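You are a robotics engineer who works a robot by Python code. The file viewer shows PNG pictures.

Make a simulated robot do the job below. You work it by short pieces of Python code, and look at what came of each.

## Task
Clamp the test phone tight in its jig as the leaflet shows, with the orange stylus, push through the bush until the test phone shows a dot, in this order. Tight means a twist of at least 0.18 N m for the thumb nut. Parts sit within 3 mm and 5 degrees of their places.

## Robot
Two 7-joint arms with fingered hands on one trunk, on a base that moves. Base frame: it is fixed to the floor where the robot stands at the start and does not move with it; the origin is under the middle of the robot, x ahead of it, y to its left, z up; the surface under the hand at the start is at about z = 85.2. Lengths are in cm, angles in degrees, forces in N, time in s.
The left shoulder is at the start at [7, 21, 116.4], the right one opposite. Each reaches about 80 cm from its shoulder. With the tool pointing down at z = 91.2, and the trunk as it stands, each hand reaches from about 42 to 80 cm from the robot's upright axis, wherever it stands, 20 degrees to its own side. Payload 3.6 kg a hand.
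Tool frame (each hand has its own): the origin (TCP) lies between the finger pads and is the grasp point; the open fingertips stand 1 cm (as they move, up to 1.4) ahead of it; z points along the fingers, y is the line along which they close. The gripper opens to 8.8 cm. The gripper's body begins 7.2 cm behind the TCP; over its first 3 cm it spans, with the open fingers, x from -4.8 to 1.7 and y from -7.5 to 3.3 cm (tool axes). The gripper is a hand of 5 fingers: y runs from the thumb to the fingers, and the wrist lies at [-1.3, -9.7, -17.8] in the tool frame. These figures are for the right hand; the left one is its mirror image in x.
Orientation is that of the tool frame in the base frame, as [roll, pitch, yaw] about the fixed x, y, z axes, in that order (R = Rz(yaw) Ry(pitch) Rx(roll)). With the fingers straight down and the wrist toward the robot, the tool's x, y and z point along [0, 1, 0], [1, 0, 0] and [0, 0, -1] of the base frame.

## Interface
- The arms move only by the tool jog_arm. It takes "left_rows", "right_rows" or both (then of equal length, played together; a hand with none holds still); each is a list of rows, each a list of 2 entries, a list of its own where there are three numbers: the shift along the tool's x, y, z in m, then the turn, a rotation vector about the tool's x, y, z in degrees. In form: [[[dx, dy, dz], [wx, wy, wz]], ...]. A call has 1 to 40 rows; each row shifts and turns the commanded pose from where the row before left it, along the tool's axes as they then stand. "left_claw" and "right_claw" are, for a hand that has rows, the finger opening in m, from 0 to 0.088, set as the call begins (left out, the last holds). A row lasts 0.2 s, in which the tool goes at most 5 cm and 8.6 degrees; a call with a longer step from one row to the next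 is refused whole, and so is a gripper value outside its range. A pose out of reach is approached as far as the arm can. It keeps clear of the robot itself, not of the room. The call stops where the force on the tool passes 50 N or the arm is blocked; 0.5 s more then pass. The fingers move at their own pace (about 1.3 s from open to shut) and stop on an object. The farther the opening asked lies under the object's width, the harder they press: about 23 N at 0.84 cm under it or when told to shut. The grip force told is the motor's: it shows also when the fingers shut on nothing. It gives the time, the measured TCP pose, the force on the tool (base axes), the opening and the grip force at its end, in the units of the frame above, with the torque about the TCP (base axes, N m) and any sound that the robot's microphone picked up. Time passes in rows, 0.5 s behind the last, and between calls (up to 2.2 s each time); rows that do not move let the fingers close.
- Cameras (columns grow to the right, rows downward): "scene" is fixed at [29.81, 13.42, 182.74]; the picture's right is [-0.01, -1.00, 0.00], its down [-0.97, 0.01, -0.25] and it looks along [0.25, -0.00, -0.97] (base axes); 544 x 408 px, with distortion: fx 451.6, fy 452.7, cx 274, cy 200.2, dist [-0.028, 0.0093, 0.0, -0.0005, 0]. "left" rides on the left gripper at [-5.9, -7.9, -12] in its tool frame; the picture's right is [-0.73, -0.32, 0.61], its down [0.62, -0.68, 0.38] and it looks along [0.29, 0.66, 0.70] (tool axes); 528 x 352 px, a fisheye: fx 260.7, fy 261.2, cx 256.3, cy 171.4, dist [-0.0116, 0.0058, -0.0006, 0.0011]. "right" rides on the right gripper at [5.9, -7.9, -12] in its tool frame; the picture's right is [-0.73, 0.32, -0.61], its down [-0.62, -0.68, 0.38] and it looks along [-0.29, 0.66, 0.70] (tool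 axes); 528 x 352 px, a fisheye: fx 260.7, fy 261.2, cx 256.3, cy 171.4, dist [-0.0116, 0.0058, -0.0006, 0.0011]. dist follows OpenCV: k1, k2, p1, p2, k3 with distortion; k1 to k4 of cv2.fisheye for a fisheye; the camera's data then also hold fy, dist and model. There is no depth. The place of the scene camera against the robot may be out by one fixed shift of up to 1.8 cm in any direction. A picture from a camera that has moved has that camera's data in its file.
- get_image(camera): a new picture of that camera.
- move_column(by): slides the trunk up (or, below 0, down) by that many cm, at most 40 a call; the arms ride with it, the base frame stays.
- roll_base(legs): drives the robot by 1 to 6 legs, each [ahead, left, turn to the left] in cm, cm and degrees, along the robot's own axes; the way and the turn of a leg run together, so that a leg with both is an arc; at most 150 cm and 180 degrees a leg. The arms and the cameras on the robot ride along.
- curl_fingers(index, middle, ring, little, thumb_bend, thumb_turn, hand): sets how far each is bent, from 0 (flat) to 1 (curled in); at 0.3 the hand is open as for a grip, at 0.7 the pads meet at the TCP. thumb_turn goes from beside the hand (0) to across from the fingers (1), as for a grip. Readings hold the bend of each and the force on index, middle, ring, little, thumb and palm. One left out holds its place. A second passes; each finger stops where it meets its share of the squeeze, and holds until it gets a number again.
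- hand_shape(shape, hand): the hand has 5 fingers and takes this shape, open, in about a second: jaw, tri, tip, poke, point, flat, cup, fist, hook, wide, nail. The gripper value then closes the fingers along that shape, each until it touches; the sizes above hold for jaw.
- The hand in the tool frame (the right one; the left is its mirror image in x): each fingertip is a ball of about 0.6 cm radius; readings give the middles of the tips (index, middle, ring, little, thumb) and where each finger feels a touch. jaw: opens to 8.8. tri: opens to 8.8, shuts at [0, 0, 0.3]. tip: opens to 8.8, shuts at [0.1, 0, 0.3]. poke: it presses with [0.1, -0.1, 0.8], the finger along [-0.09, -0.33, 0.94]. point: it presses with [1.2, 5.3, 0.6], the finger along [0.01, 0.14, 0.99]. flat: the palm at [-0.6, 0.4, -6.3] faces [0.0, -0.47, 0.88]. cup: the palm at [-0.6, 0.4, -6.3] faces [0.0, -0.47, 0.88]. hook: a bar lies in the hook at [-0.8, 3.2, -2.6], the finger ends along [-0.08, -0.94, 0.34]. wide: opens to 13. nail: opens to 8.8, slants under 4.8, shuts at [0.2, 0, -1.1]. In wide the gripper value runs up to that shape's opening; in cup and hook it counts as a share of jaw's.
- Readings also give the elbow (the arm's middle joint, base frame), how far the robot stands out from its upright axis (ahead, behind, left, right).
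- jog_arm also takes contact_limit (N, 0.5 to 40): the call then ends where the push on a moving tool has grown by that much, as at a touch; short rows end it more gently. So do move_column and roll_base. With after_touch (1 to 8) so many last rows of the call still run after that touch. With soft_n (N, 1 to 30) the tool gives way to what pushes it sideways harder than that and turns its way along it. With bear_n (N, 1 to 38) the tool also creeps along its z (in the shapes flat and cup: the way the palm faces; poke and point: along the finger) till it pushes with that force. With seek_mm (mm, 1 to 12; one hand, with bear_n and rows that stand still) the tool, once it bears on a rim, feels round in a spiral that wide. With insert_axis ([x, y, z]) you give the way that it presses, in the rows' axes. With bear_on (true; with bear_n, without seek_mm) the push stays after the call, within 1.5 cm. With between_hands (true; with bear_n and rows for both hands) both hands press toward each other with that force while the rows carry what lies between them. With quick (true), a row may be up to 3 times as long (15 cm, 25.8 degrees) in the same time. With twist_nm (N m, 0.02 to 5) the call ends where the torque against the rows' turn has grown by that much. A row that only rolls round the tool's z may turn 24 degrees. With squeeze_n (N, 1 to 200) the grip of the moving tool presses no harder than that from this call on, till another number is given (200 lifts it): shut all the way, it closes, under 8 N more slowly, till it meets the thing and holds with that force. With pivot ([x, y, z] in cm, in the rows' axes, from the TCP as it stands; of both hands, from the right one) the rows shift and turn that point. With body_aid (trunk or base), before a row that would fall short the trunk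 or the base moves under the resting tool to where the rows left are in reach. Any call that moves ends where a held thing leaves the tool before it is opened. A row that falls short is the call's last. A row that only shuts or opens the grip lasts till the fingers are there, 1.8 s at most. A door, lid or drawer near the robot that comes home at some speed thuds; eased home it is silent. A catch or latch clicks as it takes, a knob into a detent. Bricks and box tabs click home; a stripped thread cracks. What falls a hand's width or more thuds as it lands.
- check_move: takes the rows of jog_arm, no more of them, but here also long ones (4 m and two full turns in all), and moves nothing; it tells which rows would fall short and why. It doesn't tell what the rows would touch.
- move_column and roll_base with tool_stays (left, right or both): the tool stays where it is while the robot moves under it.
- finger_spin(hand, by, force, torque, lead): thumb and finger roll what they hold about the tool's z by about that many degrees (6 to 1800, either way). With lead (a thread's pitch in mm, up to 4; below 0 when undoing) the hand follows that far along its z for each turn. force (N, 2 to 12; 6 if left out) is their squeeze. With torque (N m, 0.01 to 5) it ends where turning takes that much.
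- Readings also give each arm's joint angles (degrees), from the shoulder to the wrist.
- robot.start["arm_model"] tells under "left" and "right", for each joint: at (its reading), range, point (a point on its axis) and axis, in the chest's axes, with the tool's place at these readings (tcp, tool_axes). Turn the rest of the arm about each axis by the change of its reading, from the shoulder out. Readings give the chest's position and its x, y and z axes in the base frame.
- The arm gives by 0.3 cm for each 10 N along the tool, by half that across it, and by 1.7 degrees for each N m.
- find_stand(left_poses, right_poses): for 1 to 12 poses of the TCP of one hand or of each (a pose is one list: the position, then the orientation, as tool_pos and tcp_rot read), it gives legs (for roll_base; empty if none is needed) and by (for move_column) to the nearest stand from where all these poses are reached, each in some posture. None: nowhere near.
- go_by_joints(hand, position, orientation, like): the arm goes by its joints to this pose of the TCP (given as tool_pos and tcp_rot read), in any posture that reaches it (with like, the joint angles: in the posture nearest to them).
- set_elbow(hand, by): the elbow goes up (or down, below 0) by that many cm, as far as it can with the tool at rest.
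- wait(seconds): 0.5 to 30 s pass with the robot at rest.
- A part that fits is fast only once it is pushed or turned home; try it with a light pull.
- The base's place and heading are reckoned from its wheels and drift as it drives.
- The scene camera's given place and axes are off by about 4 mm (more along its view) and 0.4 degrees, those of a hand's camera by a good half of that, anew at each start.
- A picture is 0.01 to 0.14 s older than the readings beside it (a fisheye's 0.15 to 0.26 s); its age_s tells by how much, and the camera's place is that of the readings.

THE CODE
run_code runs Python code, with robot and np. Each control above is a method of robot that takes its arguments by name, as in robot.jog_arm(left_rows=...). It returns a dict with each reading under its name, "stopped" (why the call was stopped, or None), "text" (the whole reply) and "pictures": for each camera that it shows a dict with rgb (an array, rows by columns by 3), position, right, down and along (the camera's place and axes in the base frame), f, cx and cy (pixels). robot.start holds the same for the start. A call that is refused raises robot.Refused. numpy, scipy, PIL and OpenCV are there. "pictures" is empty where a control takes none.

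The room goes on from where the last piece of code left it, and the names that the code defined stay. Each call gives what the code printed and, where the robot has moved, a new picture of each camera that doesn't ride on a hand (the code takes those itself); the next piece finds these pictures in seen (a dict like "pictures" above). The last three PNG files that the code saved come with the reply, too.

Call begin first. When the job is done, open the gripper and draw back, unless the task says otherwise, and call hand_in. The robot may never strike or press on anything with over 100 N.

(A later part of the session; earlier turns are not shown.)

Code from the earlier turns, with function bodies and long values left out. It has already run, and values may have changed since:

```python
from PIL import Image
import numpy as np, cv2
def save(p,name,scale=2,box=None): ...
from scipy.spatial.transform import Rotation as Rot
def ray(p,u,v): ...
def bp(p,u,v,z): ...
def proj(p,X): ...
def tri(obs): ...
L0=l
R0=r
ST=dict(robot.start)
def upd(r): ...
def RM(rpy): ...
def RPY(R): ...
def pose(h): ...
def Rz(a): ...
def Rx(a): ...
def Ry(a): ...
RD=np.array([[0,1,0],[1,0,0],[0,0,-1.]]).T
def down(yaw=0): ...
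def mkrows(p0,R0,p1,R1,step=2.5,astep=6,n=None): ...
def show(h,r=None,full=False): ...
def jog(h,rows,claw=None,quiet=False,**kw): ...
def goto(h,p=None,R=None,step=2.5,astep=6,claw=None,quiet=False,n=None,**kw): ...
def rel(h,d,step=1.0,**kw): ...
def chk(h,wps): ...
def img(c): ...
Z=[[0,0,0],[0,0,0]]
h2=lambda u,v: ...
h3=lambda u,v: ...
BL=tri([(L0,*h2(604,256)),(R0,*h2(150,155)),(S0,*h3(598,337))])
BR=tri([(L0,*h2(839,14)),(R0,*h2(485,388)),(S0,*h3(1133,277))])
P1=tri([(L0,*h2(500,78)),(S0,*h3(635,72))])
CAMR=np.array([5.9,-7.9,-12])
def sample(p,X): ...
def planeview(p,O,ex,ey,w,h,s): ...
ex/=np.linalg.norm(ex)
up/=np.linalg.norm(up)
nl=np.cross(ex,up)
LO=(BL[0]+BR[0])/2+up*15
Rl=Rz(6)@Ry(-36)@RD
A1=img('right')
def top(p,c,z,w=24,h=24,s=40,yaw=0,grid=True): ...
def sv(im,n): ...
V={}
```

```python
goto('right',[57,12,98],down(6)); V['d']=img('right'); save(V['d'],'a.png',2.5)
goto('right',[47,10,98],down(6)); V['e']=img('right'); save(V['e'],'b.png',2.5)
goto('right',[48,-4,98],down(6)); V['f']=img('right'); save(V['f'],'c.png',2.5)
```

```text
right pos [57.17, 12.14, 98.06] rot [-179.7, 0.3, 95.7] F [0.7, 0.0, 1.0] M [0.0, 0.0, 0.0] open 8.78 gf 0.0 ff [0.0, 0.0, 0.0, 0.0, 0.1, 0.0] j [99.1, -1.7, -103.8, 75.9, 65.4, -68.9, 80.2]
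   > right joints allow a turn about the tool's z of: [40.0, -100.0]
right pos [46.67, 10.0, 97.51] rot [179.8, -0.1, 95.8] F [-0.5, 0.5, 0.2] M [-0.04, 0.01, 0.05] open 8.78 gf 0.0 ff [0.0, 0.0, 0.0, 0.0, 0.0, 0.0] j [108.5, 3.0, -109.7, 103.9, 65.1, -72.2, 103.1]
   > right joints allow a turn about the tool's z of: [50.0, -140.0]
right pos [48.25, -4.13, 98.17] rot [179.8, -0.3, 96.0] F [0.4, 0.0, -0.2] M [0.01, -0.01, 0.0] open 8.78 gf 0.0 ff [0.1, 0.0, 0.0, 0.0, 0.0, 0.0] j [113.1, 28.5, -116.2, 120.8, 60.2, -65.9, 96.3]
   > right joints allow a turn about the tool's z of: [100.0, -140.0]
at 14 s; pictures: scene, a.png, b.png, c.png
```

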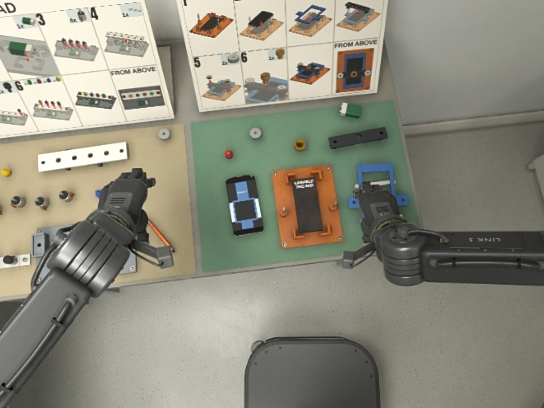

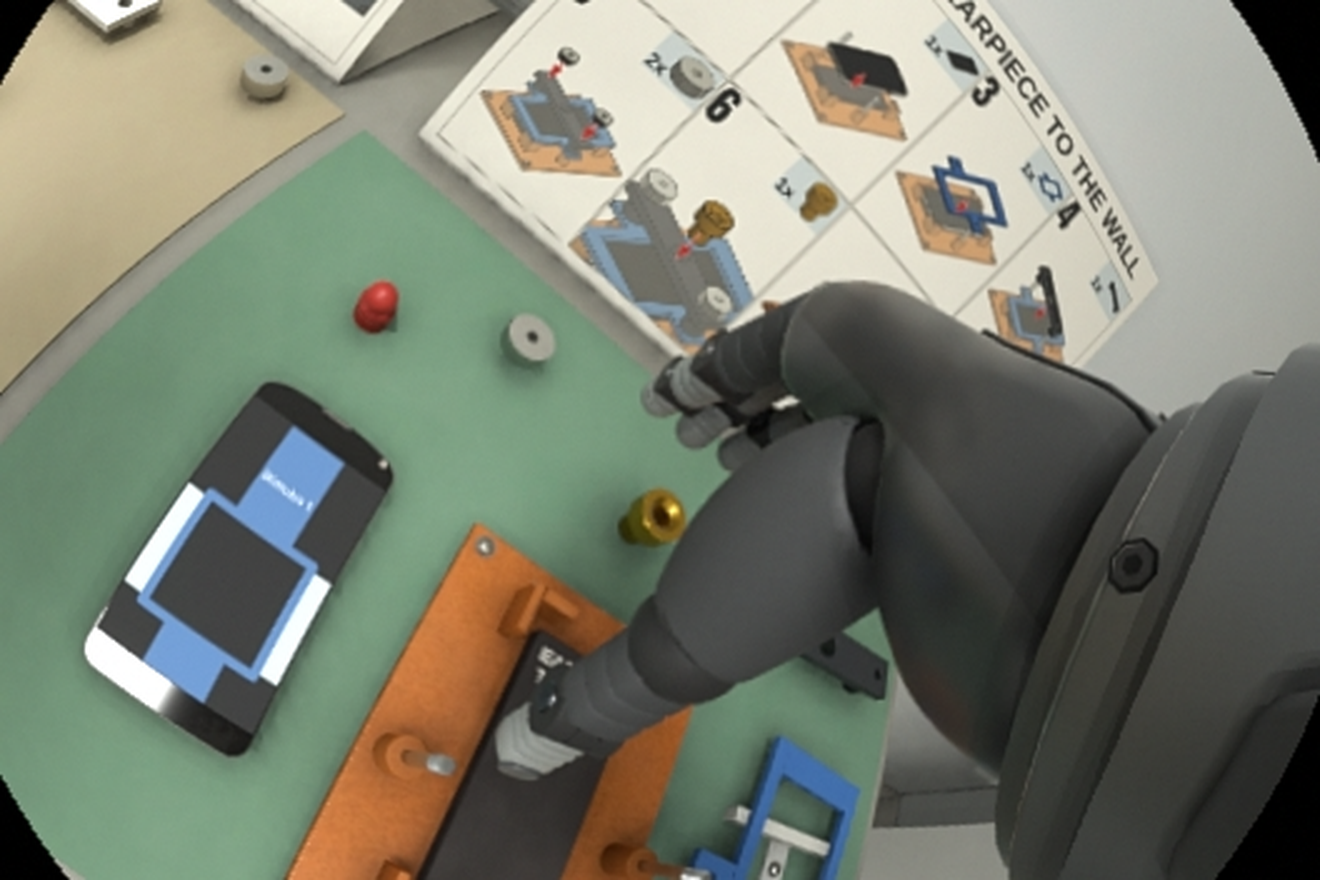

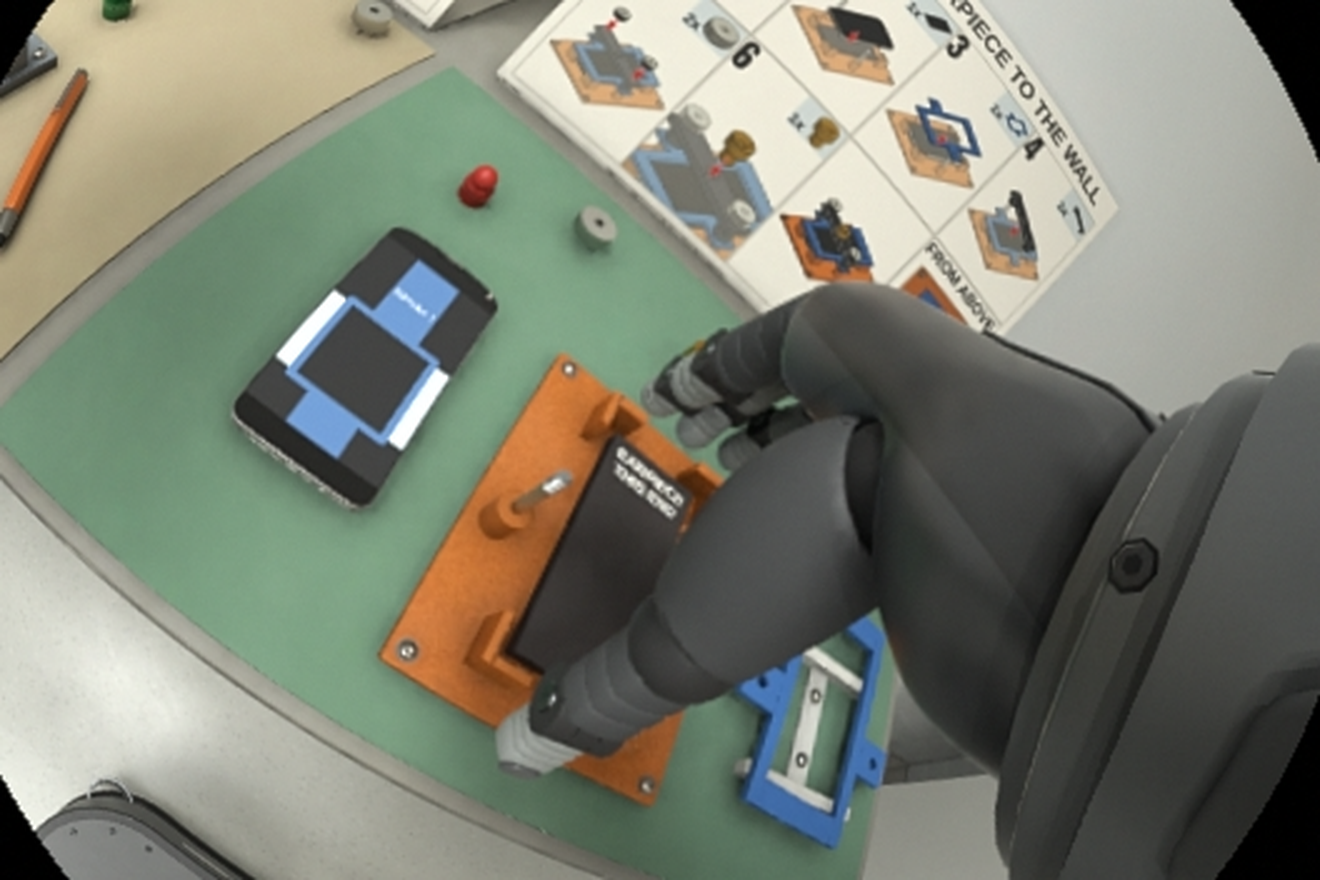

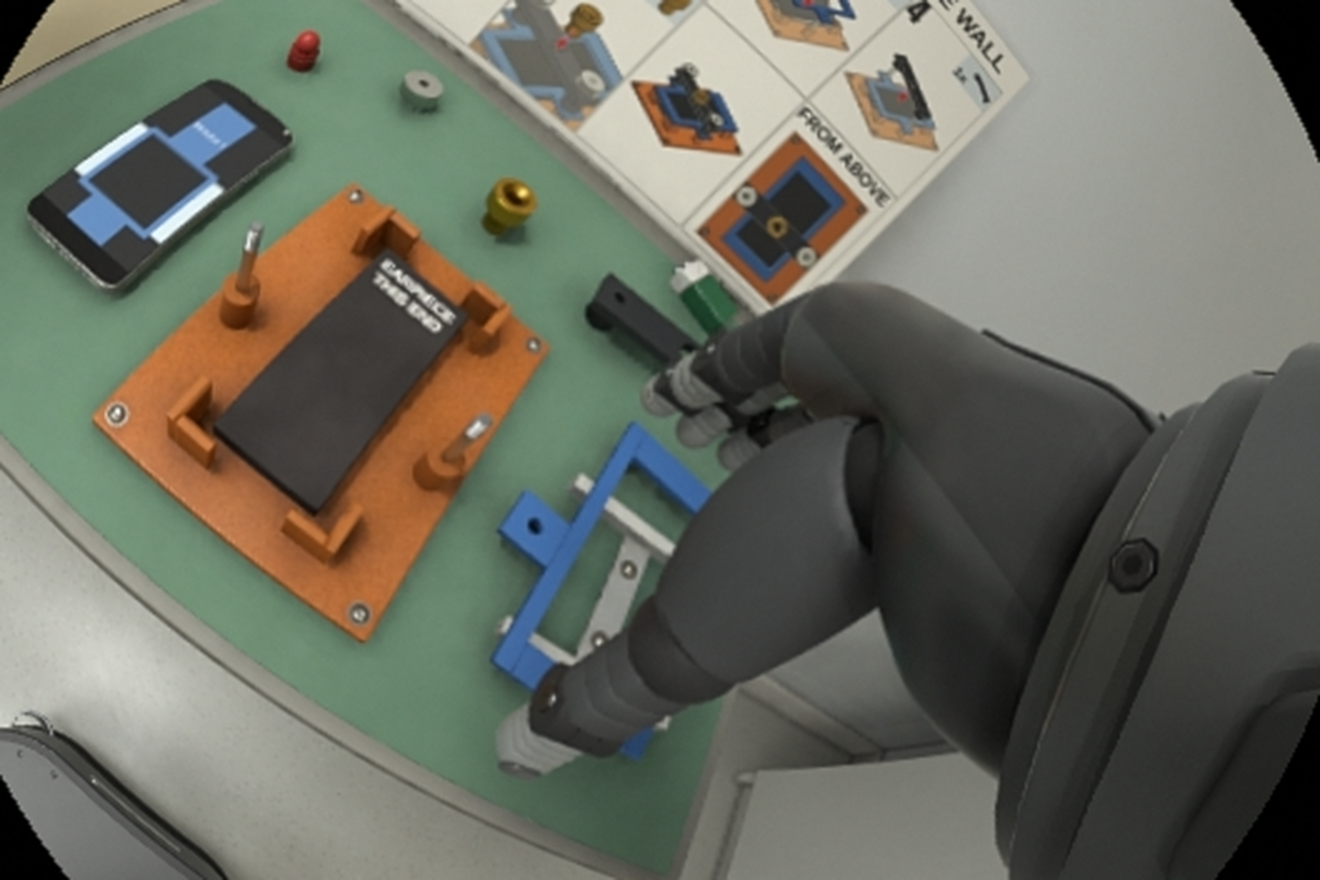

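```python
def toolpose_from_cam(p,h='right'):
    Rc=np.array([p['right'],p['down'],p['along']]).T
    Rt=Rc@RCT[h].T
    return np.array(p['position'])-Rt@TCT[h],Rt
def ortho(M):
    U,_,Vt=np.linalg.svd(M);return U@Vt
RCT={};TCT={}
for h,pp in(('right',R0),('left',L0)):
    Rt=RM(robot.start[h+'_tcp_rot']); RCT[h]=ortho(Rt.T@np.array([pp['right'],pp['down'],pp['along']]).T); TCT[h]=Rt.T@(pp['position']-np.array(robot.start[h+'_tool_pos']))
    print(RCT[h].T.round(4),TCT[h])
for k in V:
    a,b=toolpose_from_cam(V[k]);print(k,a,RPY(b))
for i in range(3):
    r=upd(robot.wait(seconds=0.5));show('right',r);print(ST['chest position'],ST['robot x, y, heading'])
print(r['text'])
sv(np.hstack([top(V['d'],(53.5,19),86.2,12,18,55),top(V['e'],(53.5,19),86.2,12,18,55)]),'a.png')
```

```text
[[-0.73  0.32 -0.61]
 [-0.62 -0.68  0.38]
 [-0.29  0.66  0.7 ]] [  6.04  -7.91 -12.08]
[[-0.73 -0.32  0.61]
 [ 0.62 -0.68  0.38]
 [ 0.29  0.66  0.7 ]] [ -6.01  -8.1  -12.22]
a [ 67.88 -13.28  98.07] [-179.98    0.31   95.92]
b [ 58.05 -14.41  98.01] [179.32  -0.04  96.27]
c [56.27 -0.16 99.49] [-179.88    0.07   96.13]
d [57.09 11.86 97.99] [-179.79    0.26   95.55]
e [46.77  9.79 97.4 ] [179.84  -0.03  95.67]
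f [48.25 -4.36 98.33] [179.87  -0.15  95.78]
right pos [48.25, -4.11, 98.19] rot [179.8, -0.2, 96.0] F [-1.0, -0.6, 0.3] M [0.02, 0.01, 0.01] open 8.78 gf 0.0 ff [0.0, 0.0, 0.1, 0.1, 0.1, 0.1] j [113.2, 28.5, -116.1, 120.8, 60.3, -66.0, 96.3]
[0.29, 0.14, 116.63] [0.01, -0.22, -0.1]
right pos [48.24, -4.1, 98.19] rot [179.8, -0.2, 96.0] F [0.6, -0.1, 0.2] M [-0.03, 0.0, -0.02] open 8.78 gf 0.1 ff [0.1, 0.0, 0.0, 0.0, 0.0, 0.1] j [113.2, 28.4, -116.1, 120.8, 60.3, -66.0, 96.3]
[0.3, 0.14, 116.63] [0.01, -0.22, -0.1]
right pos [48.24, -4.1, 98.18] rot [179.8, -0.2, 96.0] F [0.0, 0.1, -0.7] M [-0.02, -0.01, 0.01] open 8.78 gf 0.2 ff [0.0, 0.0, 0.0, 0.1, 0.1, 0.0] j [113.2, 28.4, -116.1, 120.8, 60.3, -66.0, 96.3]
[0.3, 0.14, 116.63] [0.01, -0.22, -0.1]
time: 16.0
left_tool_pos: [46.4, 32.95, 112.51]
left_tcp_rot: [-179.9, 0.1, 90.0]
left_contact_force: [-0.5, -0.1, -0.7]
left_mean force: [-0.39, -0.13, -0.04]
left_moment: [-0.03, -0.03, 0.03]
left_opening: 8.76
left_gripper_force: 0.0
left_shape: jaw
left_bend: [0.3, 0.3, 0.3, 0.3, 0.3, 0.97]
left_finger forces: [0.1, 0.1, 0.1, 0.1, 0.1, 0.0]
left_fingertips: [[-0.55, 4.85, 0.22], [0.84, 5.04, 0.3], [2.28, 5.1, 0.07], [3.55, 4.74, -1.57], [0.03, -5.0, 0.11]]
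left_joint angles: [-5.2, 114.6, 18.5, 119.9, 93.8, -58.6, 41.7]
left_elbow: [10.83, 48.56, 130.06]
right_tool_pos: [48.24, -4.1, 98.18]
right_tcp_rot: [179.8, -0.2, 96.0]
right_contact_force: [0.0, 0.1, -0.7]
right_mean force: [0.1, 0.2, 0.18]
right_moment: [-0.02, -0.01, 0.01]
right_opening: 8.78
right_gripper_force: 0.2
right_shape: jaw
right_bend: [0.3, 0.3, 0.3, 0.3, 0.3, 0.97]
right_finger forces: [0.0, 0.0, 0.0, 0.1, 0.1, 0.0]
right_fingertips: [[0.46, 4.94, 0.22], [-0.88, 4.96, 0.31], [-2.26, 4.98, -0.07], [-3.56, 4.89, -1.56], [0.0, -5.02, 0.12]]
right_joint angles: [113.2, 28.4, -116.1, 120.8, 60.3, -66.0, 96.3]
right_elbow: [33.39, -33.09, 126.73]
trunk travel left (down, up): [-70.4, 23.6]
robot x, y, heading: [0.01, -0.22, -0.1]
stands out: [54.7, 26.7, 56.4, 40.2]
chest position: [0.3, 0.14, 116.63]
chest axes: [[1.0, 0.0, -0.0024], [0.0, 1.0, -0.001], [0.0024, 0.001, 1.0]]
at 16 s; pictures: scene, a.png
```

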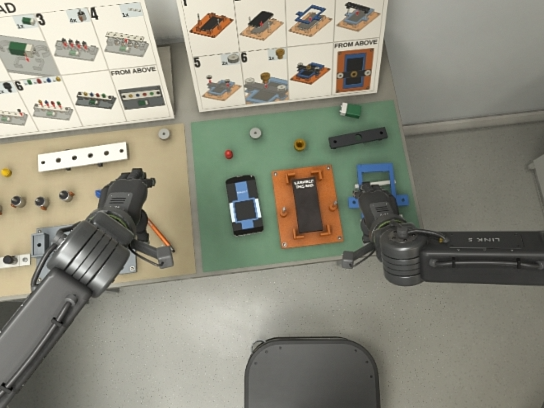

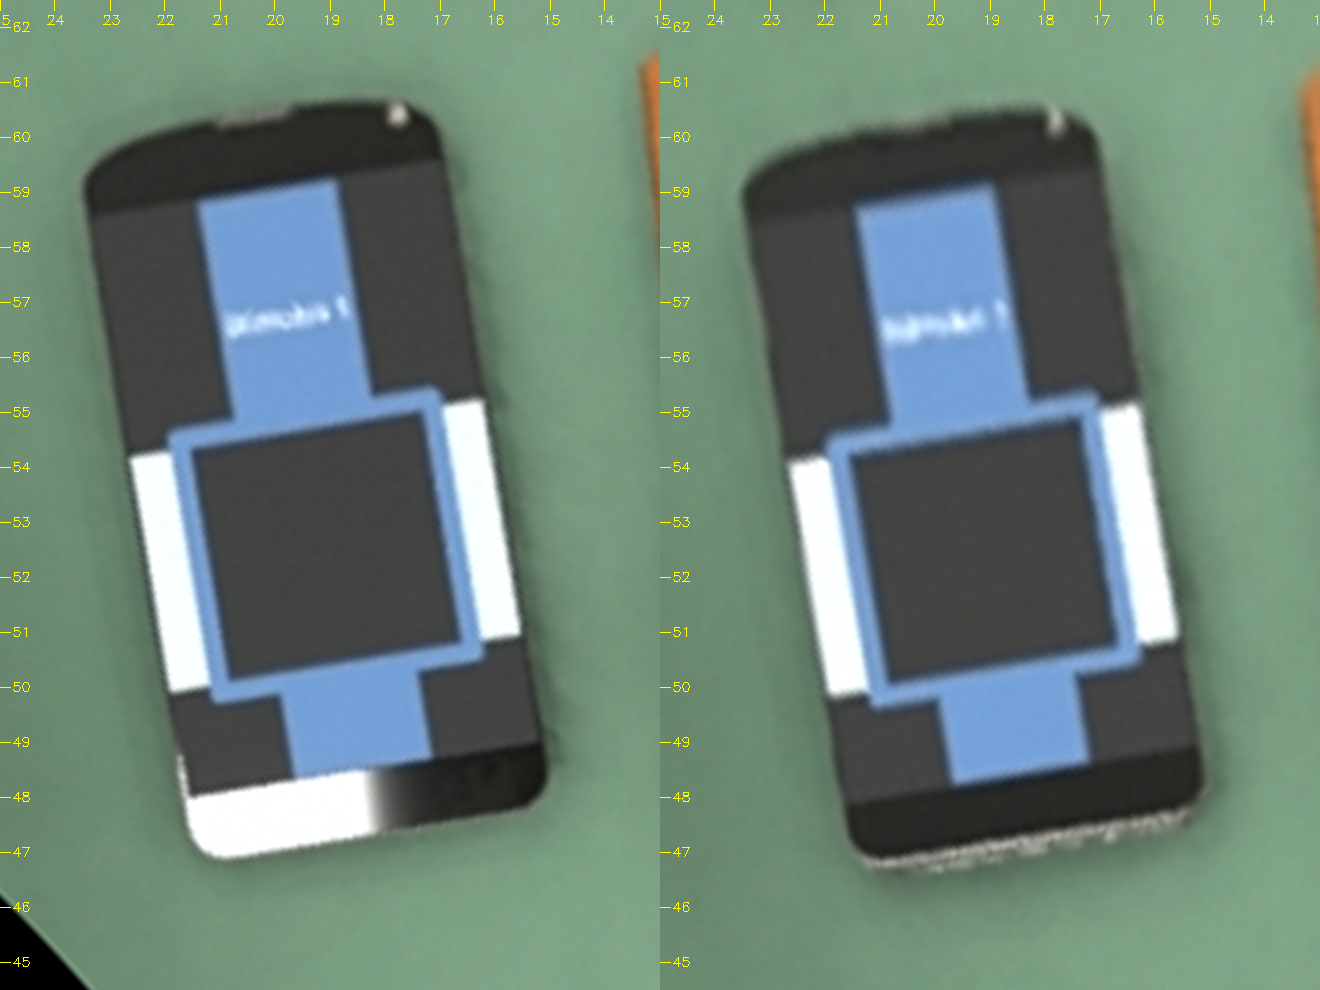

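```python
q=lambda u,v,s=2.5:((u+.5)/s-.5,(v+.5)/s-.5)
OBS={
'sTL':dict(b=(86,151),c=(286,349),d=(485,546),e=(569,369),f=(355,196)),
'sTR':dict(a=(89,475),b=(248,306),c=(494,518),f=(533,345)),
'sBL':dict(c=(45,651),e=(408,650),f=(117,413)),
'sBR':dict(c=(319,844),e=(647,785),f=(359,613)),
'fhL':dict(a=(38,755),b=(186,523),f=(535,526),e=(763,682)),
'fhR':dict(b=(422,722),c=(680,846),e=(873,764)),
'fTL':dict(a=(216,591),b=(361,397),c=(609,598),f=(636,421),d=(780,737)),
'fTR':dict(a=(392,736),b=(501,526),d=(858,791)),
'fBL':dict(b=(112,685),f=(492,660),e=(744,795)),
'fBR':dict(b=(304,835),e=(836,846)),
'st1':dict(a=(202,809),b=(329,589),f=(628,569),e=(816,695),d=(774,869)),
'st2':dict(b=(274,677),c=(568,835),e=(801,760)),
'bhL':dict(a=(221,391),b=(369,247),c=(594,450),f=(620,298)),
'bhR':dict(a=(457,551),b=(556,385),d=(873,679)),
'bhC':dict(a=(337,474),b=(463,317)),
'nut1':dict(a=(55,102),b=(202,30),c=(368,184),d=(533,337),e=(600,222),f=(423,83)),
'nut2':dict(d=(266,67),e=(374,11)),
'bush':dict(a=(89,250),b=(254,135),c=(470,333),d=(663,514),f=(513,193)),
'studLtop':dict(c=(149,471),d=(441,765),e=(561,480),f=(255,229)),
'studRtop':dict(b=(62,381),c=(424,686),f=(482,422)),
'padTL':dict(b=(91,203),c=(321,424),d=(539,631),e=(615,433),f=(387,250)),
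'padTR':dict(b=(161,272),c=(417,502),f=(467,318),e=(692,497)),
'padBL':dict(c=(146,665),e=(508,652),f=(215,429)),
'padBR':dict(c=(265,751),f=(316,510)),
'phTL':dict(c=(135,235),d=(296,426),e=(420,260),f=(227,102)),
'phTR':dict(c=(169,265),d=(344,465),e=(459,290),f=(255,125)),
'phBL':dict(d=(144,659),e=(286,419),f=(67,215)),
'phBR':dict(d=(204,702),e=(336,458),f=(103,245)),
'leafBL':dict(c=(302,35),d=(419,134),e=(497,73)),
'leafBR':dict(a=(570,403),b=(628,300)),
'leafTR':dict(c=(1067,157),d=(1158,277),e=(1119,207),f=(1030,77)),
'matTL':dict(c=(255,32),d=(367,131),e=(455,68)),
'matTR':dict(a=(601,484),b=(659,362)),
}
X0={}
for n,o in OBS.items():
    X,e=tri([(V[k],*q(*uv)) for k,uv in o.items()]);X0[n]=X;print(n,X,e)
```

```text
sTL [60.79 12.43 86.15] [0.12, 0.08, 0.06, 0.11, 0.16]
sTR [62.23  0.49 86.09] [0.14, 0.14, 0.11, 0.16]
sBL [44.95 10.57 86.18] [0.05, 0.1, 0.14]
sBR [46.34 -1.37 86.06] [0.06, 0.09, 0.13]
fhL [54.01 -4.83 86.92] [0.09, 0.14, 0.17, 0.1]
fhR [ 54.38 -15.54  86.9 ] [0.06, 0.09, 0.03]
fTL [62.69 -5.93 86.91] [0.09, 0.11, 0.07, 0.22, 0.12]
fTR [ 62.88 -13.78  86.86] [0.12, 0.12, 0.02]
fBL [48.15 -6.47 86.77] [0.17, 0.13, 0.14]
fBR [ 48.42 -14.32  86.9 ] [0.09, 0.09]
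st1 [ 56.41 -10.1   85.76] [0.08, 0.16, 0.17, 0.04, 0.04]
st2 [ 52.35 -10.5   85.68] [0.06, 0.09, 0.03]
bhL [67.79 -1.07 87.76] [0.14, 0.14, 0.12, 0.16]
bhR [ 69.87 -11.64  87.53] [0.15, 0.14, 0.24]
bhC [68.93 -6.34 87.5 ] [0.07, 0.07]
nut1 [70.36 16.89 86.85] [0.21, 0.13, 0.15, 0.12, 0.05, 0.15]
nut2 [71.51 38.67 85.78] [0.11, 0.11]
bush [67.1   7.03 88.18] [0.21, 0.16, 0.18, 0.07, 0.17]
studLtop [51.62 10.79 91.55] [0.06, 0.06, 0.17, 0.2]
studRtop [52.8   0.06 91.69] [0.03, 0.12, 0.11]
padTL [59.14  8.77 86.94] [0.12, 0.08, 0.04, 0.13, 0.2]
padTR [59.64  3.68 87.05] [0.06, 0.08, 0.14, 0.12]
padBL [47.43  7.39 86.4 ] [0.1, 0.14, 0.17]
padBR [48.01  2.33 87.03] [0.04, 0.04]
phTL [58.72 21.29 86.49] [0.14, 0.06, 0.16, 0.18]
phTR [58.98 18.9  86.61] [0.09, 0.07, 0.14, 0.12]
phBL [48.39 19.65 86.26] [0.05, 0.11, 0.09]
phBR [48.8  17.18 86.24] [0.05, 0.17, 0.19]
leafBL [75.94 29.87 85.96] [0.1, 0.15, 0.17]
leafBR [ 81.35 -11.8   85.34] [0.17, 0.17]
leafTR [ 95.96  -9.95 112.05] [0.18, 0.15, 0.13, 0.14]
matTL [73.4  31.68 85.7 ] [0.15, 0.18, 0.24]
matTR [ 78.44 -15.42  86.06] [0.08, 0.08]
at 16 s; pictures: none, as the robot has not moved
```

```python
from scipy.optimize import least_squares
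def camR(p): return ortho(np.array([p['right'],p['down'],p['along']]).T)
def withpose(p,t,R):
    d=dict(p);d['position']=np.array(t);d['right']=R[:,0];d['down']=R[:,1];d['along']=R[:,2];return d
def rv(a): return Rot.from_rotvec(np.radians(a)).as_matrix()
def adj(p,m,e=np.zeros(6)):
    R=camR(p); return withpose(p,p['position']+R@m[:3]+e[:3],rv(e[3:])@R@rv(m[3:]))
def BA(V,OBSq,X0,sp=0.08,sr=0.1,spx=0.5,verbose=True):
    ks=[k for k in V if any(k in o for o in OBSq.values())];ns=list(OBSq)
    idx={k:[(j,OBSq[n][k]) for j,n in enumerate(ns) if k in OBSq[n]] for k in ks}
    def un(x): return x[:6],x[6:6+6*len(ks)].reshape(-1,6),x[6+6*len(ks):].reshape(-1,3)
    def f(x):
        m,E,X=un(x);r=[]
        for i,k in enumerate(ks):
            pp=adj(V[k],m,E[i]);J=[j for j,_ in idx[k]];uv=np.array([u for _,u in idx[k]])
            r.append(((proj(pp,X[J])-uv)/spx).ravel())
        r+= [m[:3]/0.2,m[3:]/0.25,(E[:,:3]/sp).ravel(),(E[:,3:]/sr).ravel()]
        return np.concatenate(r)
    x0=np.concatenate([np.zeros(6+6*len(ks))]+[X0[n] for n in ns])
    s=least_squares(f,x0,loss='soft_l1');m,E,X=un(s.x)
    nn=sum(len(v) for v in idx.values())*2
    if verbose:
        print('mount',m,'rms px',np.sqrt(np.mean(s.fun[:nn]**2))*spx)
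        for k,e in zip(ks,E):print(k,e)
    return m,dict(zip(ks,E)),dict(zip(ns,X))
OQ={n:{k:q(*uv) for k,uv in o.items()} for n,o in OBS.items()}
m,E,X=BA(V,OQ,X0)
for n in X:print(n,X[n])
```

```text
mount [ 0.    0.   -0.   -0.07 -0.03 -0.05] rms px 0.3379051442157221
a [-0.04  0.05  0.07  0.17  0.01  0.02]
b [ 0.06 -0.04 -0.02  0.02 -0.12 -0.04]
c [-0.01 -0.04 -0.02 -0.13 -0.01 -0.05]
d [ 0.04  0.06 -0.02 -0.15  0.15  0.09]
e [ 0.03 -0.04  0.08  0.03 -0.05 -0.02]
f [-0.12  0.01 -0.07  0.03  0.05  0.01]
sTL [60.79 12.4  86.06]
sTR [62.16  0.47 86.07]
sBL [44.88 10.5  86.18]
sBR [46.26 -1.41 86.13]
fhL [53.95 -4.81 86.97]
fhR [ 54.36 -15.56  87.02]
fTL [62.64 -5.94 86.91]
fTR [ 62.85 -13.75  86.94]
fBL [48.08 -6.54 86.75]
fBR [ 48.42 -14.38  86.98]
st1 [ 56.35 -10.08  85.8 ]
st2 [ 52.35 -10.56  85.76]
bhL [67.72 -1.08 87.74]
bhR [ 69.97 -11.61  87.53]
bhC [68.8  -6.34 87.71]
nut1 [70.27 16.86 86.85]
nut2 [70.53 37.9  86.57]
bush [67.05  7.02 88.12]
studLtop [51.58 10.75 91.51]
studRtop [52.8   0.01 91.52]
padTL [59.13  8.72 86.86]
padTR [59.63  3.62 87.01]
padBL [47.36  7.33 86.42]
padBR [47.93  2.27 86.83]
phTL [58.67 21.26 86.41]
phTR [58.92 18.86 86.55]
phBL [48.32 19.61 86.25]
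phBR [48.7  17.13 86.29]
leafBL [75.92 29.83 85.88]
leafBR [ 81.21 -11.77  85.48]
leafTR [ 96.35 -10.05 112.  ]
matTL [73.39 31.66 85.62]
matTR [ 78.34 -15.37  86.15]
at 16 s; pictures: none, as the robot has not moved
```

```python
W={}
goto('left',[52,46,102],down(0)); W['la']=img('left'); save(W['la'],'a.png',2.5)
goto('left',[66,44,100],down(0)); W['lb']=img('left'); save(W['lb'],'b.png',2.5)
goto('left',[50,36,99],down(-30)); W['lc']=img('left'); save(W['lc'],'c.png',2.5)
```

```text
left pos [51.78, 45.75, 102.12] rot [-179.9, 0.1, 90.0] F [-0.5, 0.1, 0.4] M [-0.01, 0.03, -0.02] open 8.76 gf 0.0 ff [0.0, 0.1, 0.0, 0.0, 0.1, 0.0] j [-21.9, 106.4, 14.7, 98.3, 93.5, -44.2, 17.4]
   > left joints allow a turn about the tool's z of: [70.0, -110.0]
left pos [66.19, 44.16, 100.02] rot [179.6, -0.1, 89.9] F [-0.4, 0.0, -0.2] M [0.01, 0.01, 0.03] open 8.76 gf 0.0 ff [0.0, 0.0, 0.0, 0.1, 0.0, 0.0] j [-63.8, 132.0, 39.4, 59.9, 121.3, -36.9, -0.5]
   > left joints allow a turn about the tool's z of: [10.0, -60.0]
left pos [49.97, 36.16, 99.07] rot [-180.0, -0.1, 60.2] F [0.4, 0.8, -0.8] M [-0.02, 0.0, -0.02] open 8.76 gf 0.1 ff [0.1, 0.0, 0.1, 0.1, 0.0, 0.0] j [-38.1, 103.9, 30.6, 106.0, 104.0, -42.5, -9.6]
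   > left joints allow a turn about the tool's z of: [70.0, -130.0]
at 23 s; pictures: scene, a.png, b.png, c.png
```

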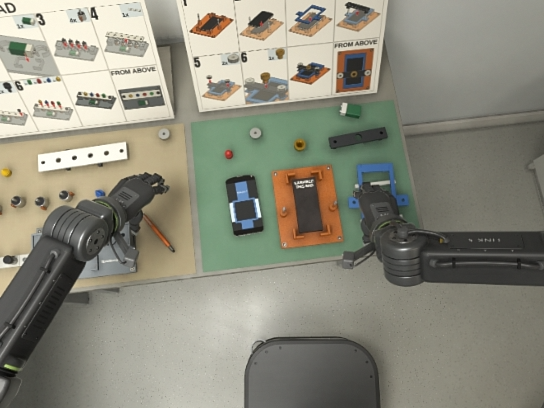

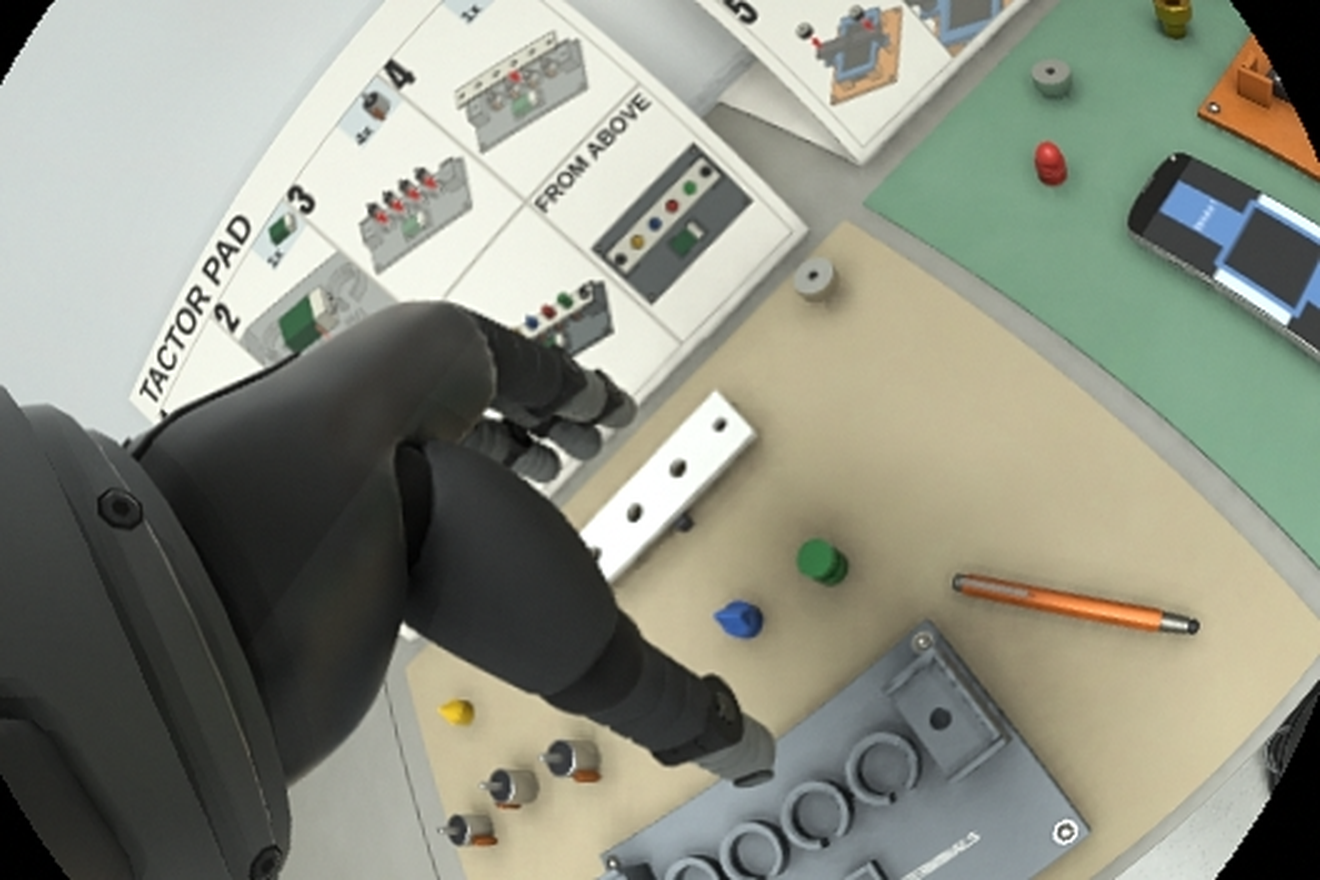

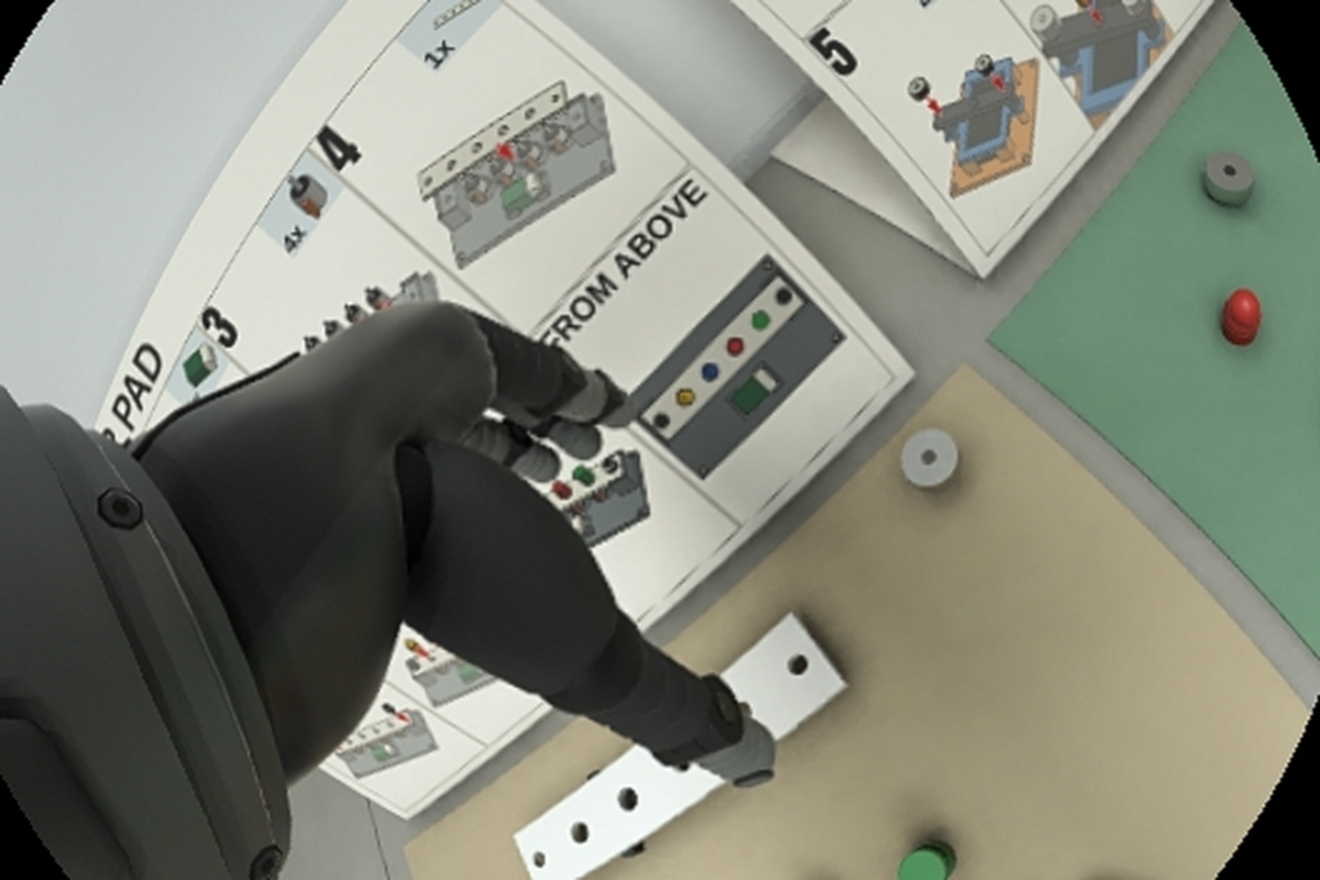

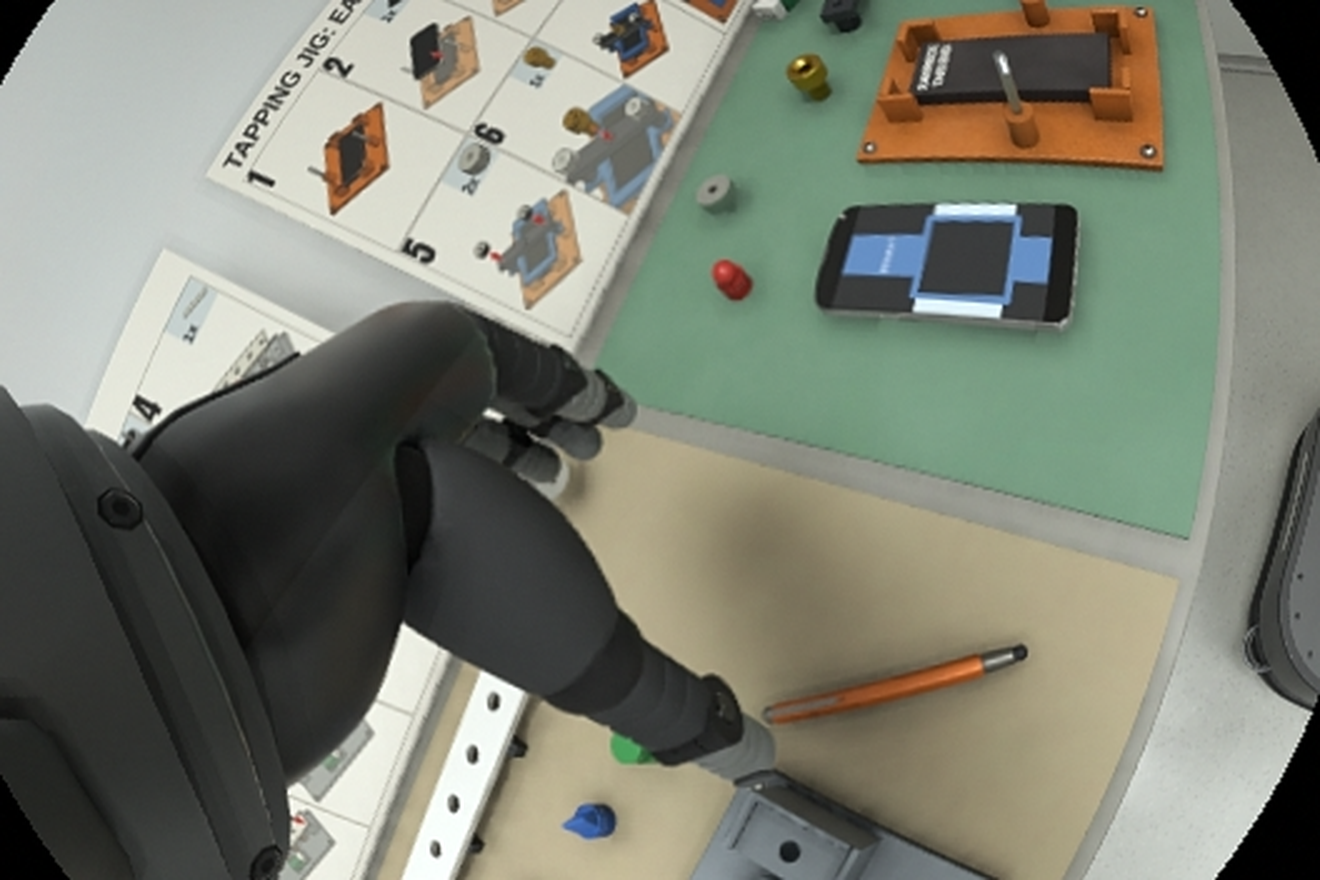

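```python
for n,o in dict(tip=dict(la=(1200,627),lc=(1028,652)),tail=dict(la=(952,581),lc=(764,715)),nut2=dict(la=(814,276),lb=(928,457)),nut1=dict(la=(1051,72),lb=(1229,171),lc=(713,190)),sTL=dict(la=(1214,108),lc=(870,148)),green=dict(la=(818,557),lb=(922,866))).items():
    print(n,tri([(W[k],*q(*uv)) for k,uv in o.items()]))
FT={}
for sh in('tri','tip','nail','jaw'):
    r=upd(robot.hand_shape(shape=sh,hand='right'));print(sh,ST['right_opening'],ST['right_fingertips'])
    for c in(0.078,0.068,0.05,0.032,0.022,0.012):
        r=jog('right',[Z]*2,c,quiet=True);print('  ',c,ST['right_opening'],ST['right_fingertips']);FT[sh,c]=np.array(ST['right_fingertips'])
        if c in(0.068,0.022): W[sh+str(c)]=img('right')
r=jog('right',[Z]*4,0.088)
sv(np.vstack([np.hstack([W[s+str(c)]['rgb'] for c in(0.068,0.022)]) for s in('jaw','tri','tip','nail')]),'a.png')
```

```text
tip (array([43.08, 34.03, 85.78]), [0.18, 0.18])
tail (array([51.87, 41.53, 85.14]), [0.06, 0.06])
nut2 (array([70.44, 37.47, 86.38]), [0.06, 0.06])
nut1 (array([70.79, 16.  , 85.89]), [0.11, 0.04, 0.08])
sTL (array([61.61, 10.53, 84.25]), [0.06, 0.06])
green (array([56.18, 45.93, 86.93]), [0.04, 0.04])
tri 8.62 [[0.64, 4.87, 0.18], [-0.69, 5.0, 0.31], [-2.18, -0.59, -4.14], [-3.06, -0.66, -4.73], [0.0, -5.02, 0.12]]
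   0.078 7.87 [[0.68, 4.56, 0.4], [-0.65, 4.6, 0.33], [-2.09, -0.64, -4.59], [-3.0, -0.68, -5.23], [0.0, -4.53, 0.35]]
   0.068 6.98 [[0.7, 4.03, 0.31], [-0.71, 3.94, 0.19], [-2.09, -0.64, -4.59], [-3.1, -0.71, -5.28], [-0.11, -4.11, 0.31]]
   0.05 5.19 [[0.69, 2.96, 0.48], [-0.79, 3.1, 0.24], [-2.09, -0.64, -4.59], [-3.1, -0.71, -5.28], [-0.08, -3.22, 0.26]]
   0.032 3.18 [[0.65, 2.05, 0.27], [-0.74, 2.16, 0.29], [-2.09, -0.64, -4.59], [-2.99, -0.71, -5.17], [-0.05, -2.27, 0.14]]
   0.022 1.92 [[0.7, 1.7, 0.45], [-0.77, 1.67, 0.33], [-2.06, -0.7, -4.75], [-3.11, -0.74, -5.17], [-0.04, -1.68, 0.26]]
   0.012 1.28 [[0.79, 1.19, 0.26], [-0.74, 1.16, 0.28], [-2.06, -0.7, -4.75], [-3.11, -0.74, -5.17], [-0.03, -1.11, 0.24]]
tip 8.33 [[0.07, 4.9, 0.2], [-0.68, -0.34, -3.83], [-2.06, -0.7, -4.75], [-3.11, -0.74, -5.17], [-0.04, -4.94, 0.24]]
   0.078 7.97 [[-0.03, 4.55, 0.33], [-0.77, -0.27, -4.03], [-2.06, -0.7, -4.75], [-3.11, -0.74, -5.17], [-0.09, -4.58, 0.31]]
   0.068 6.89 [[-0.01, 3.92, 0.39], [-0.77, -0.27, -4.03], [-2.06, -0.7, -4.75], [-3.11, -0.74, -5.17], [0.0, -3.96, 0.22]]
   0.05 5.03 [[0.04, 3.03, 0.4], [-0.71, -0.3, -3.94], [-2.07, -0.6, -4.58], [-3.04, -0.65, -5.19], [0.05, -3.12, 0.24]]
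   0.032 3.24 [[0.01, 2.12, 0.3], [-0.71, -0.3, -3.94], [-2.1, -0.61, -4.7], [-3.04, -0.65, -5.19], [-0.02, -2.24, 0.15]]
   0.022 1.9 [[-0.01, 1.66, 0.42], [-0.61, -0.33, -4.01], [-2.1, -0.61, -4.7], [-3.04, -0.65, -5.19], [-0.07, -1.72, 0.3]]
   0.012 1.34 [[0.07, 1.12, 0.36], [-0.62, -0.25, -3.93], [-2.13, -0.6, -4.53], [-3.08, -0.7, -5.26], [0.01, -1.17, 0.19]]
nail 7.95 [[-0.01, 4.53, 0.34], [-0.62, -0.25, -3.93], [-2.13, -0.6, -4.53], [-3.08, -0.7, -5.26], [0.08, -4.91, 0.17]]
   0.078 7.84 [[-0.01, 4.53, 0.34], [-0.62, -0.25, -3.93], [-2.13, -0.6, -4.53], [-3.08, -0.7, -5.26], [0.06, -4.77, 0.17]]
   0.068 6.87 [[-0.03, 4.01, 0.09], [-0.66, -0.34, -3.97], [-2.13, -0.6, -4.53], [-3.08, -0.7, -5.26], [-0.08, -4.01, 0.16]]
   0.05 5.02 [[0.01, 3.19, -0.83], [-0.66, -0.34, -3.97], [-2.13, -0.6, -4.53], [-3.08, -0.7, -5.26], [0.05, -3.17, -0.94]]
   0.032 3.24 [[0.12, 2.07, -1.13], [-0.66, -0.34, -3.97], [-2.13, -0.6, -4.53], [-2.96, -0.62, -5.15], [0.05, -2.21, -1.21]]
   0.022 2.17 [[0.18, 1.73, -1.02], [-0.7, -0.26, -3.97], [-2.13, -0.6, -4.53], [-3.18, -0.66, -5.17], [0.1, -1.64, -1.12]]
   0.012 1.17 [[0.15, 1.17, -1.07], [-0.79, -0.31, -4.04], [-2.13, -0.6, -4.53], [-2.99, -0.7, -5.27], [0.12, -1.34, -1.21]]
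jaw 8.17 [[0.45, 4.87, 0.32], [-0.96, 4.54, 0.38], [-2.34, 4.38, 0.16], [-3.65, 4.05, -1.18], [0.12, -4.98, 0.16]]
   0.078 8.04 [[0.51, 4.09, 0.47], [-0.89, 4.47, 0.41], [-2.32, 4.52, -0.03], [-3.58, 4.45, -1.44], [-0.05, -4.63, 0.34]]
   0.068 6.83 [[0.5, 4.02, 0.28], [-0.91, 3.96, 0.32], [-2.33, 4.12, -0.04], [-3.59, 4.11, -1.3], [0.06, -4.11, 0.26]]
   0.05 5.14 [[0.55, 3.01, 0.36], [-0.95, 3.1, 0.28], [-2.25, 3.23, 0.0], [-3.49, 2.93, -0.92], [-0.03, -3.12, 0.36]]
   0.032 3.09 [[0.53, 2.23, 0.2], [-0.99, 2.16, 0.35], [-2.26, 2.23, 0.08], [-3.5, 2.43, -1.13], [-0.09, -2.19, 0.26]]
   0.022 2.04 [[0.56, 1.66, 0.25], [-0.9, 1.77, 0.3], [-2.3, 1.69, 0.03], [-3.63, 1.83, -0.93], [-0.03, -1.63, 0.2]]
   0.012 1.16 [[0.46, 1.24, 0.33], [-0.87, 1.21, 0.26], [-2.26, 1.24, 0.02], [-3.63, 1.38, -0.95], [0.0, -1.23, 0.34]]
right pos [48.23, -4.15, 98.14] rot [179.8, -0.2, 96.0] F [-0.3, 0.2, 0.3] M [0.01, 0.02, 0.0] open 8.31 gf 0.1 ff [0.0, 0.0, 0.1, 0.0, 0.0, 0.1] j [113.1, 28.6, -116.2, 120.9, 60.2, -66.0, 96.3]
   > right joints allow a turn about the tool's z of: [100.0, -140.0]
at 59 s; pictures: scene, a.png
```

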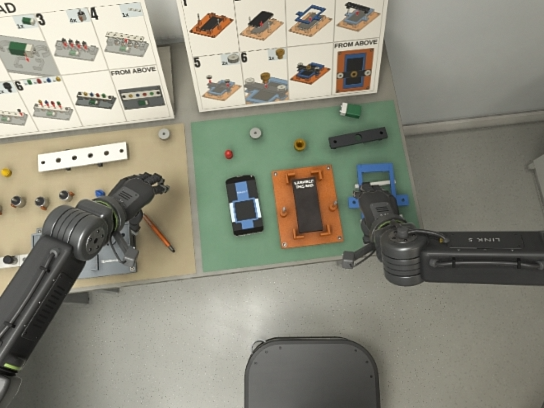

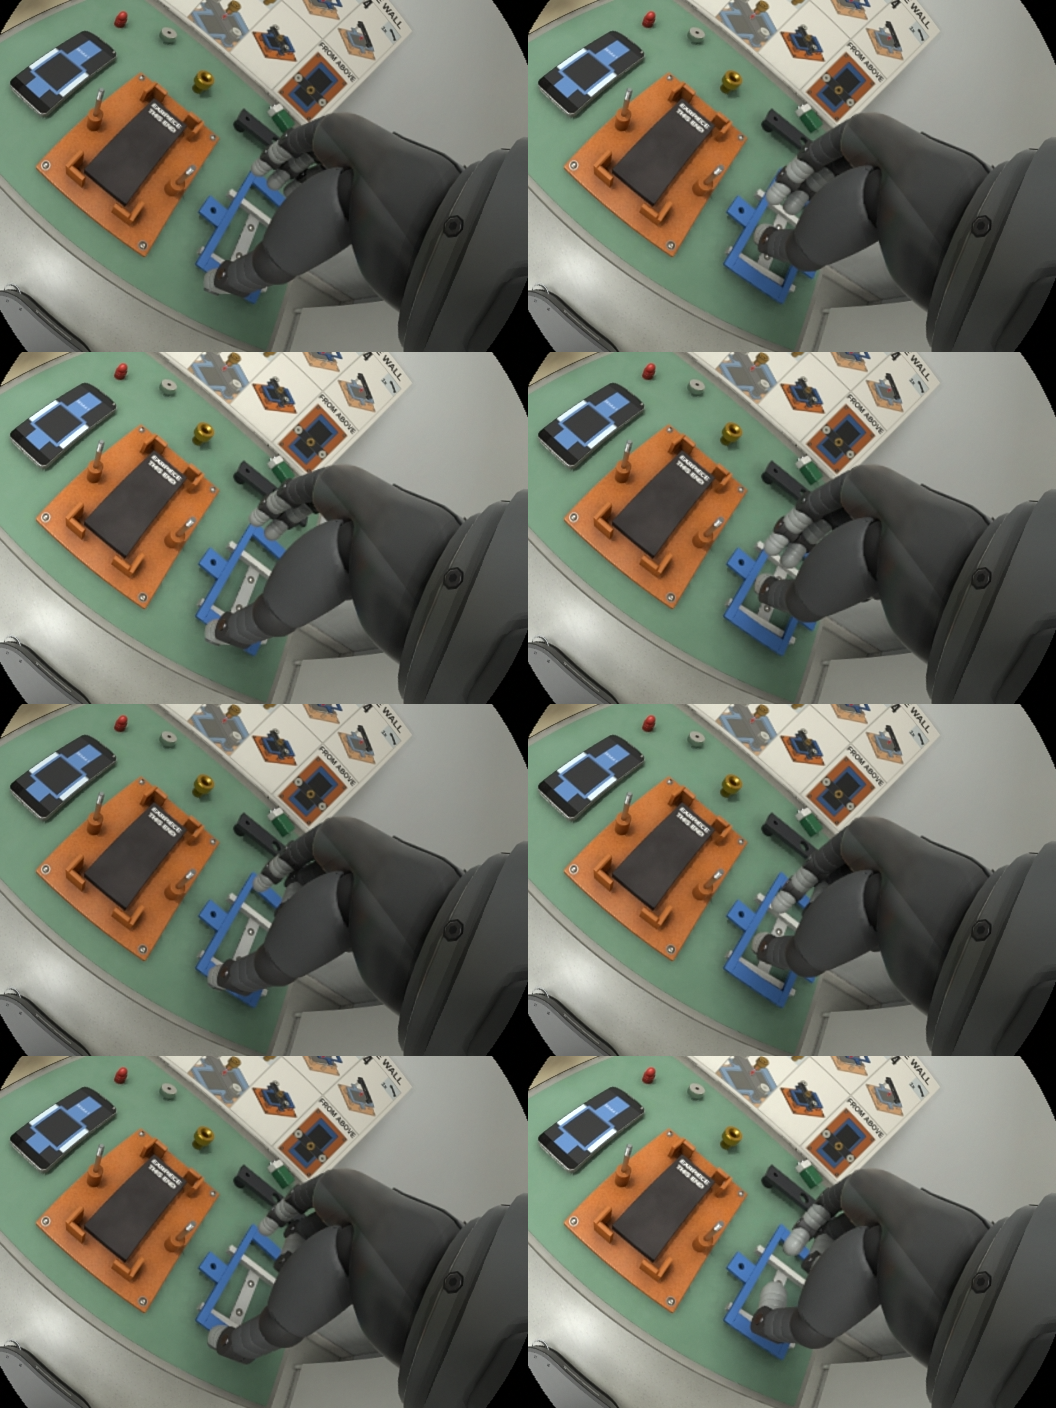

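```python
goto('left',[50,42,106],down(-10),quiet=True)
goto('right',[54,-6,98],down(50)); V['g']=img('right'); save(V['g'],'a.png',2.5)
goto('right',[60,6,98],down(97)); V['h']=img('right'); save(V['h'],'b.png',2.5)
goto('right',[59,19,95],down(97)); V['i']=img('right'); save(V['i'],'c.png',2.5)
```

```text
right pos [54.03, -5.98, 98.04] rot [-179.9, -0.2, 140.1] F [-0.3, 0.5, -0.2] M [-0.03, 0.02, -0.03] open 8.31 gf 0.2 ff [0.0, 0.0, 0.0, 0.0, 0.0, 0.0] j [109.6, 36.2, -117.6, 102.4, 92.2, -35.5, 16.8]
   > right joints allow a turn about the tool's z of: [130.0, -80.0]
right pos [59.95, 6.11, 97.83] rot [179.7, 0.1, -172.7] F [0.1, -0.5, 0.1] M [0.01, 0.0, 0.0] open 8.31 gf 0.0 ff [0.0, 0.0, 0.0, 0.0, 0.1, 0.0] j [88.8, 3.5, -91.4, 43.2, 123.1, -69.2, -64.2]
   > right joints allow a turn about the tool's z of: [140.0, -10.0]
right pos [59.5, 13.31, 96.25] rot [-179.6, -0.1, -173.0] F [0.3, 0.5, 1.1] M [-0.01, 0.01, -0.02] open 8.31 gf 0.1 ff [0.1, 0.0, 0.0, 0.1, 0.0, 0.0] j [86.6, -18.8, -88.9, 11.2, 122.1, -74.2, -72.8]
   > right hand out of reach, approached as far as the arm can: row 4 (row 4: the arm is stretched; short by 1.7 cm and 0.0 degrees)
   > right joints allow a turn about the tool's z of: [0.0, 0.0]
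at 66 s; pictures: scene, a.png, b.png, c.png
```

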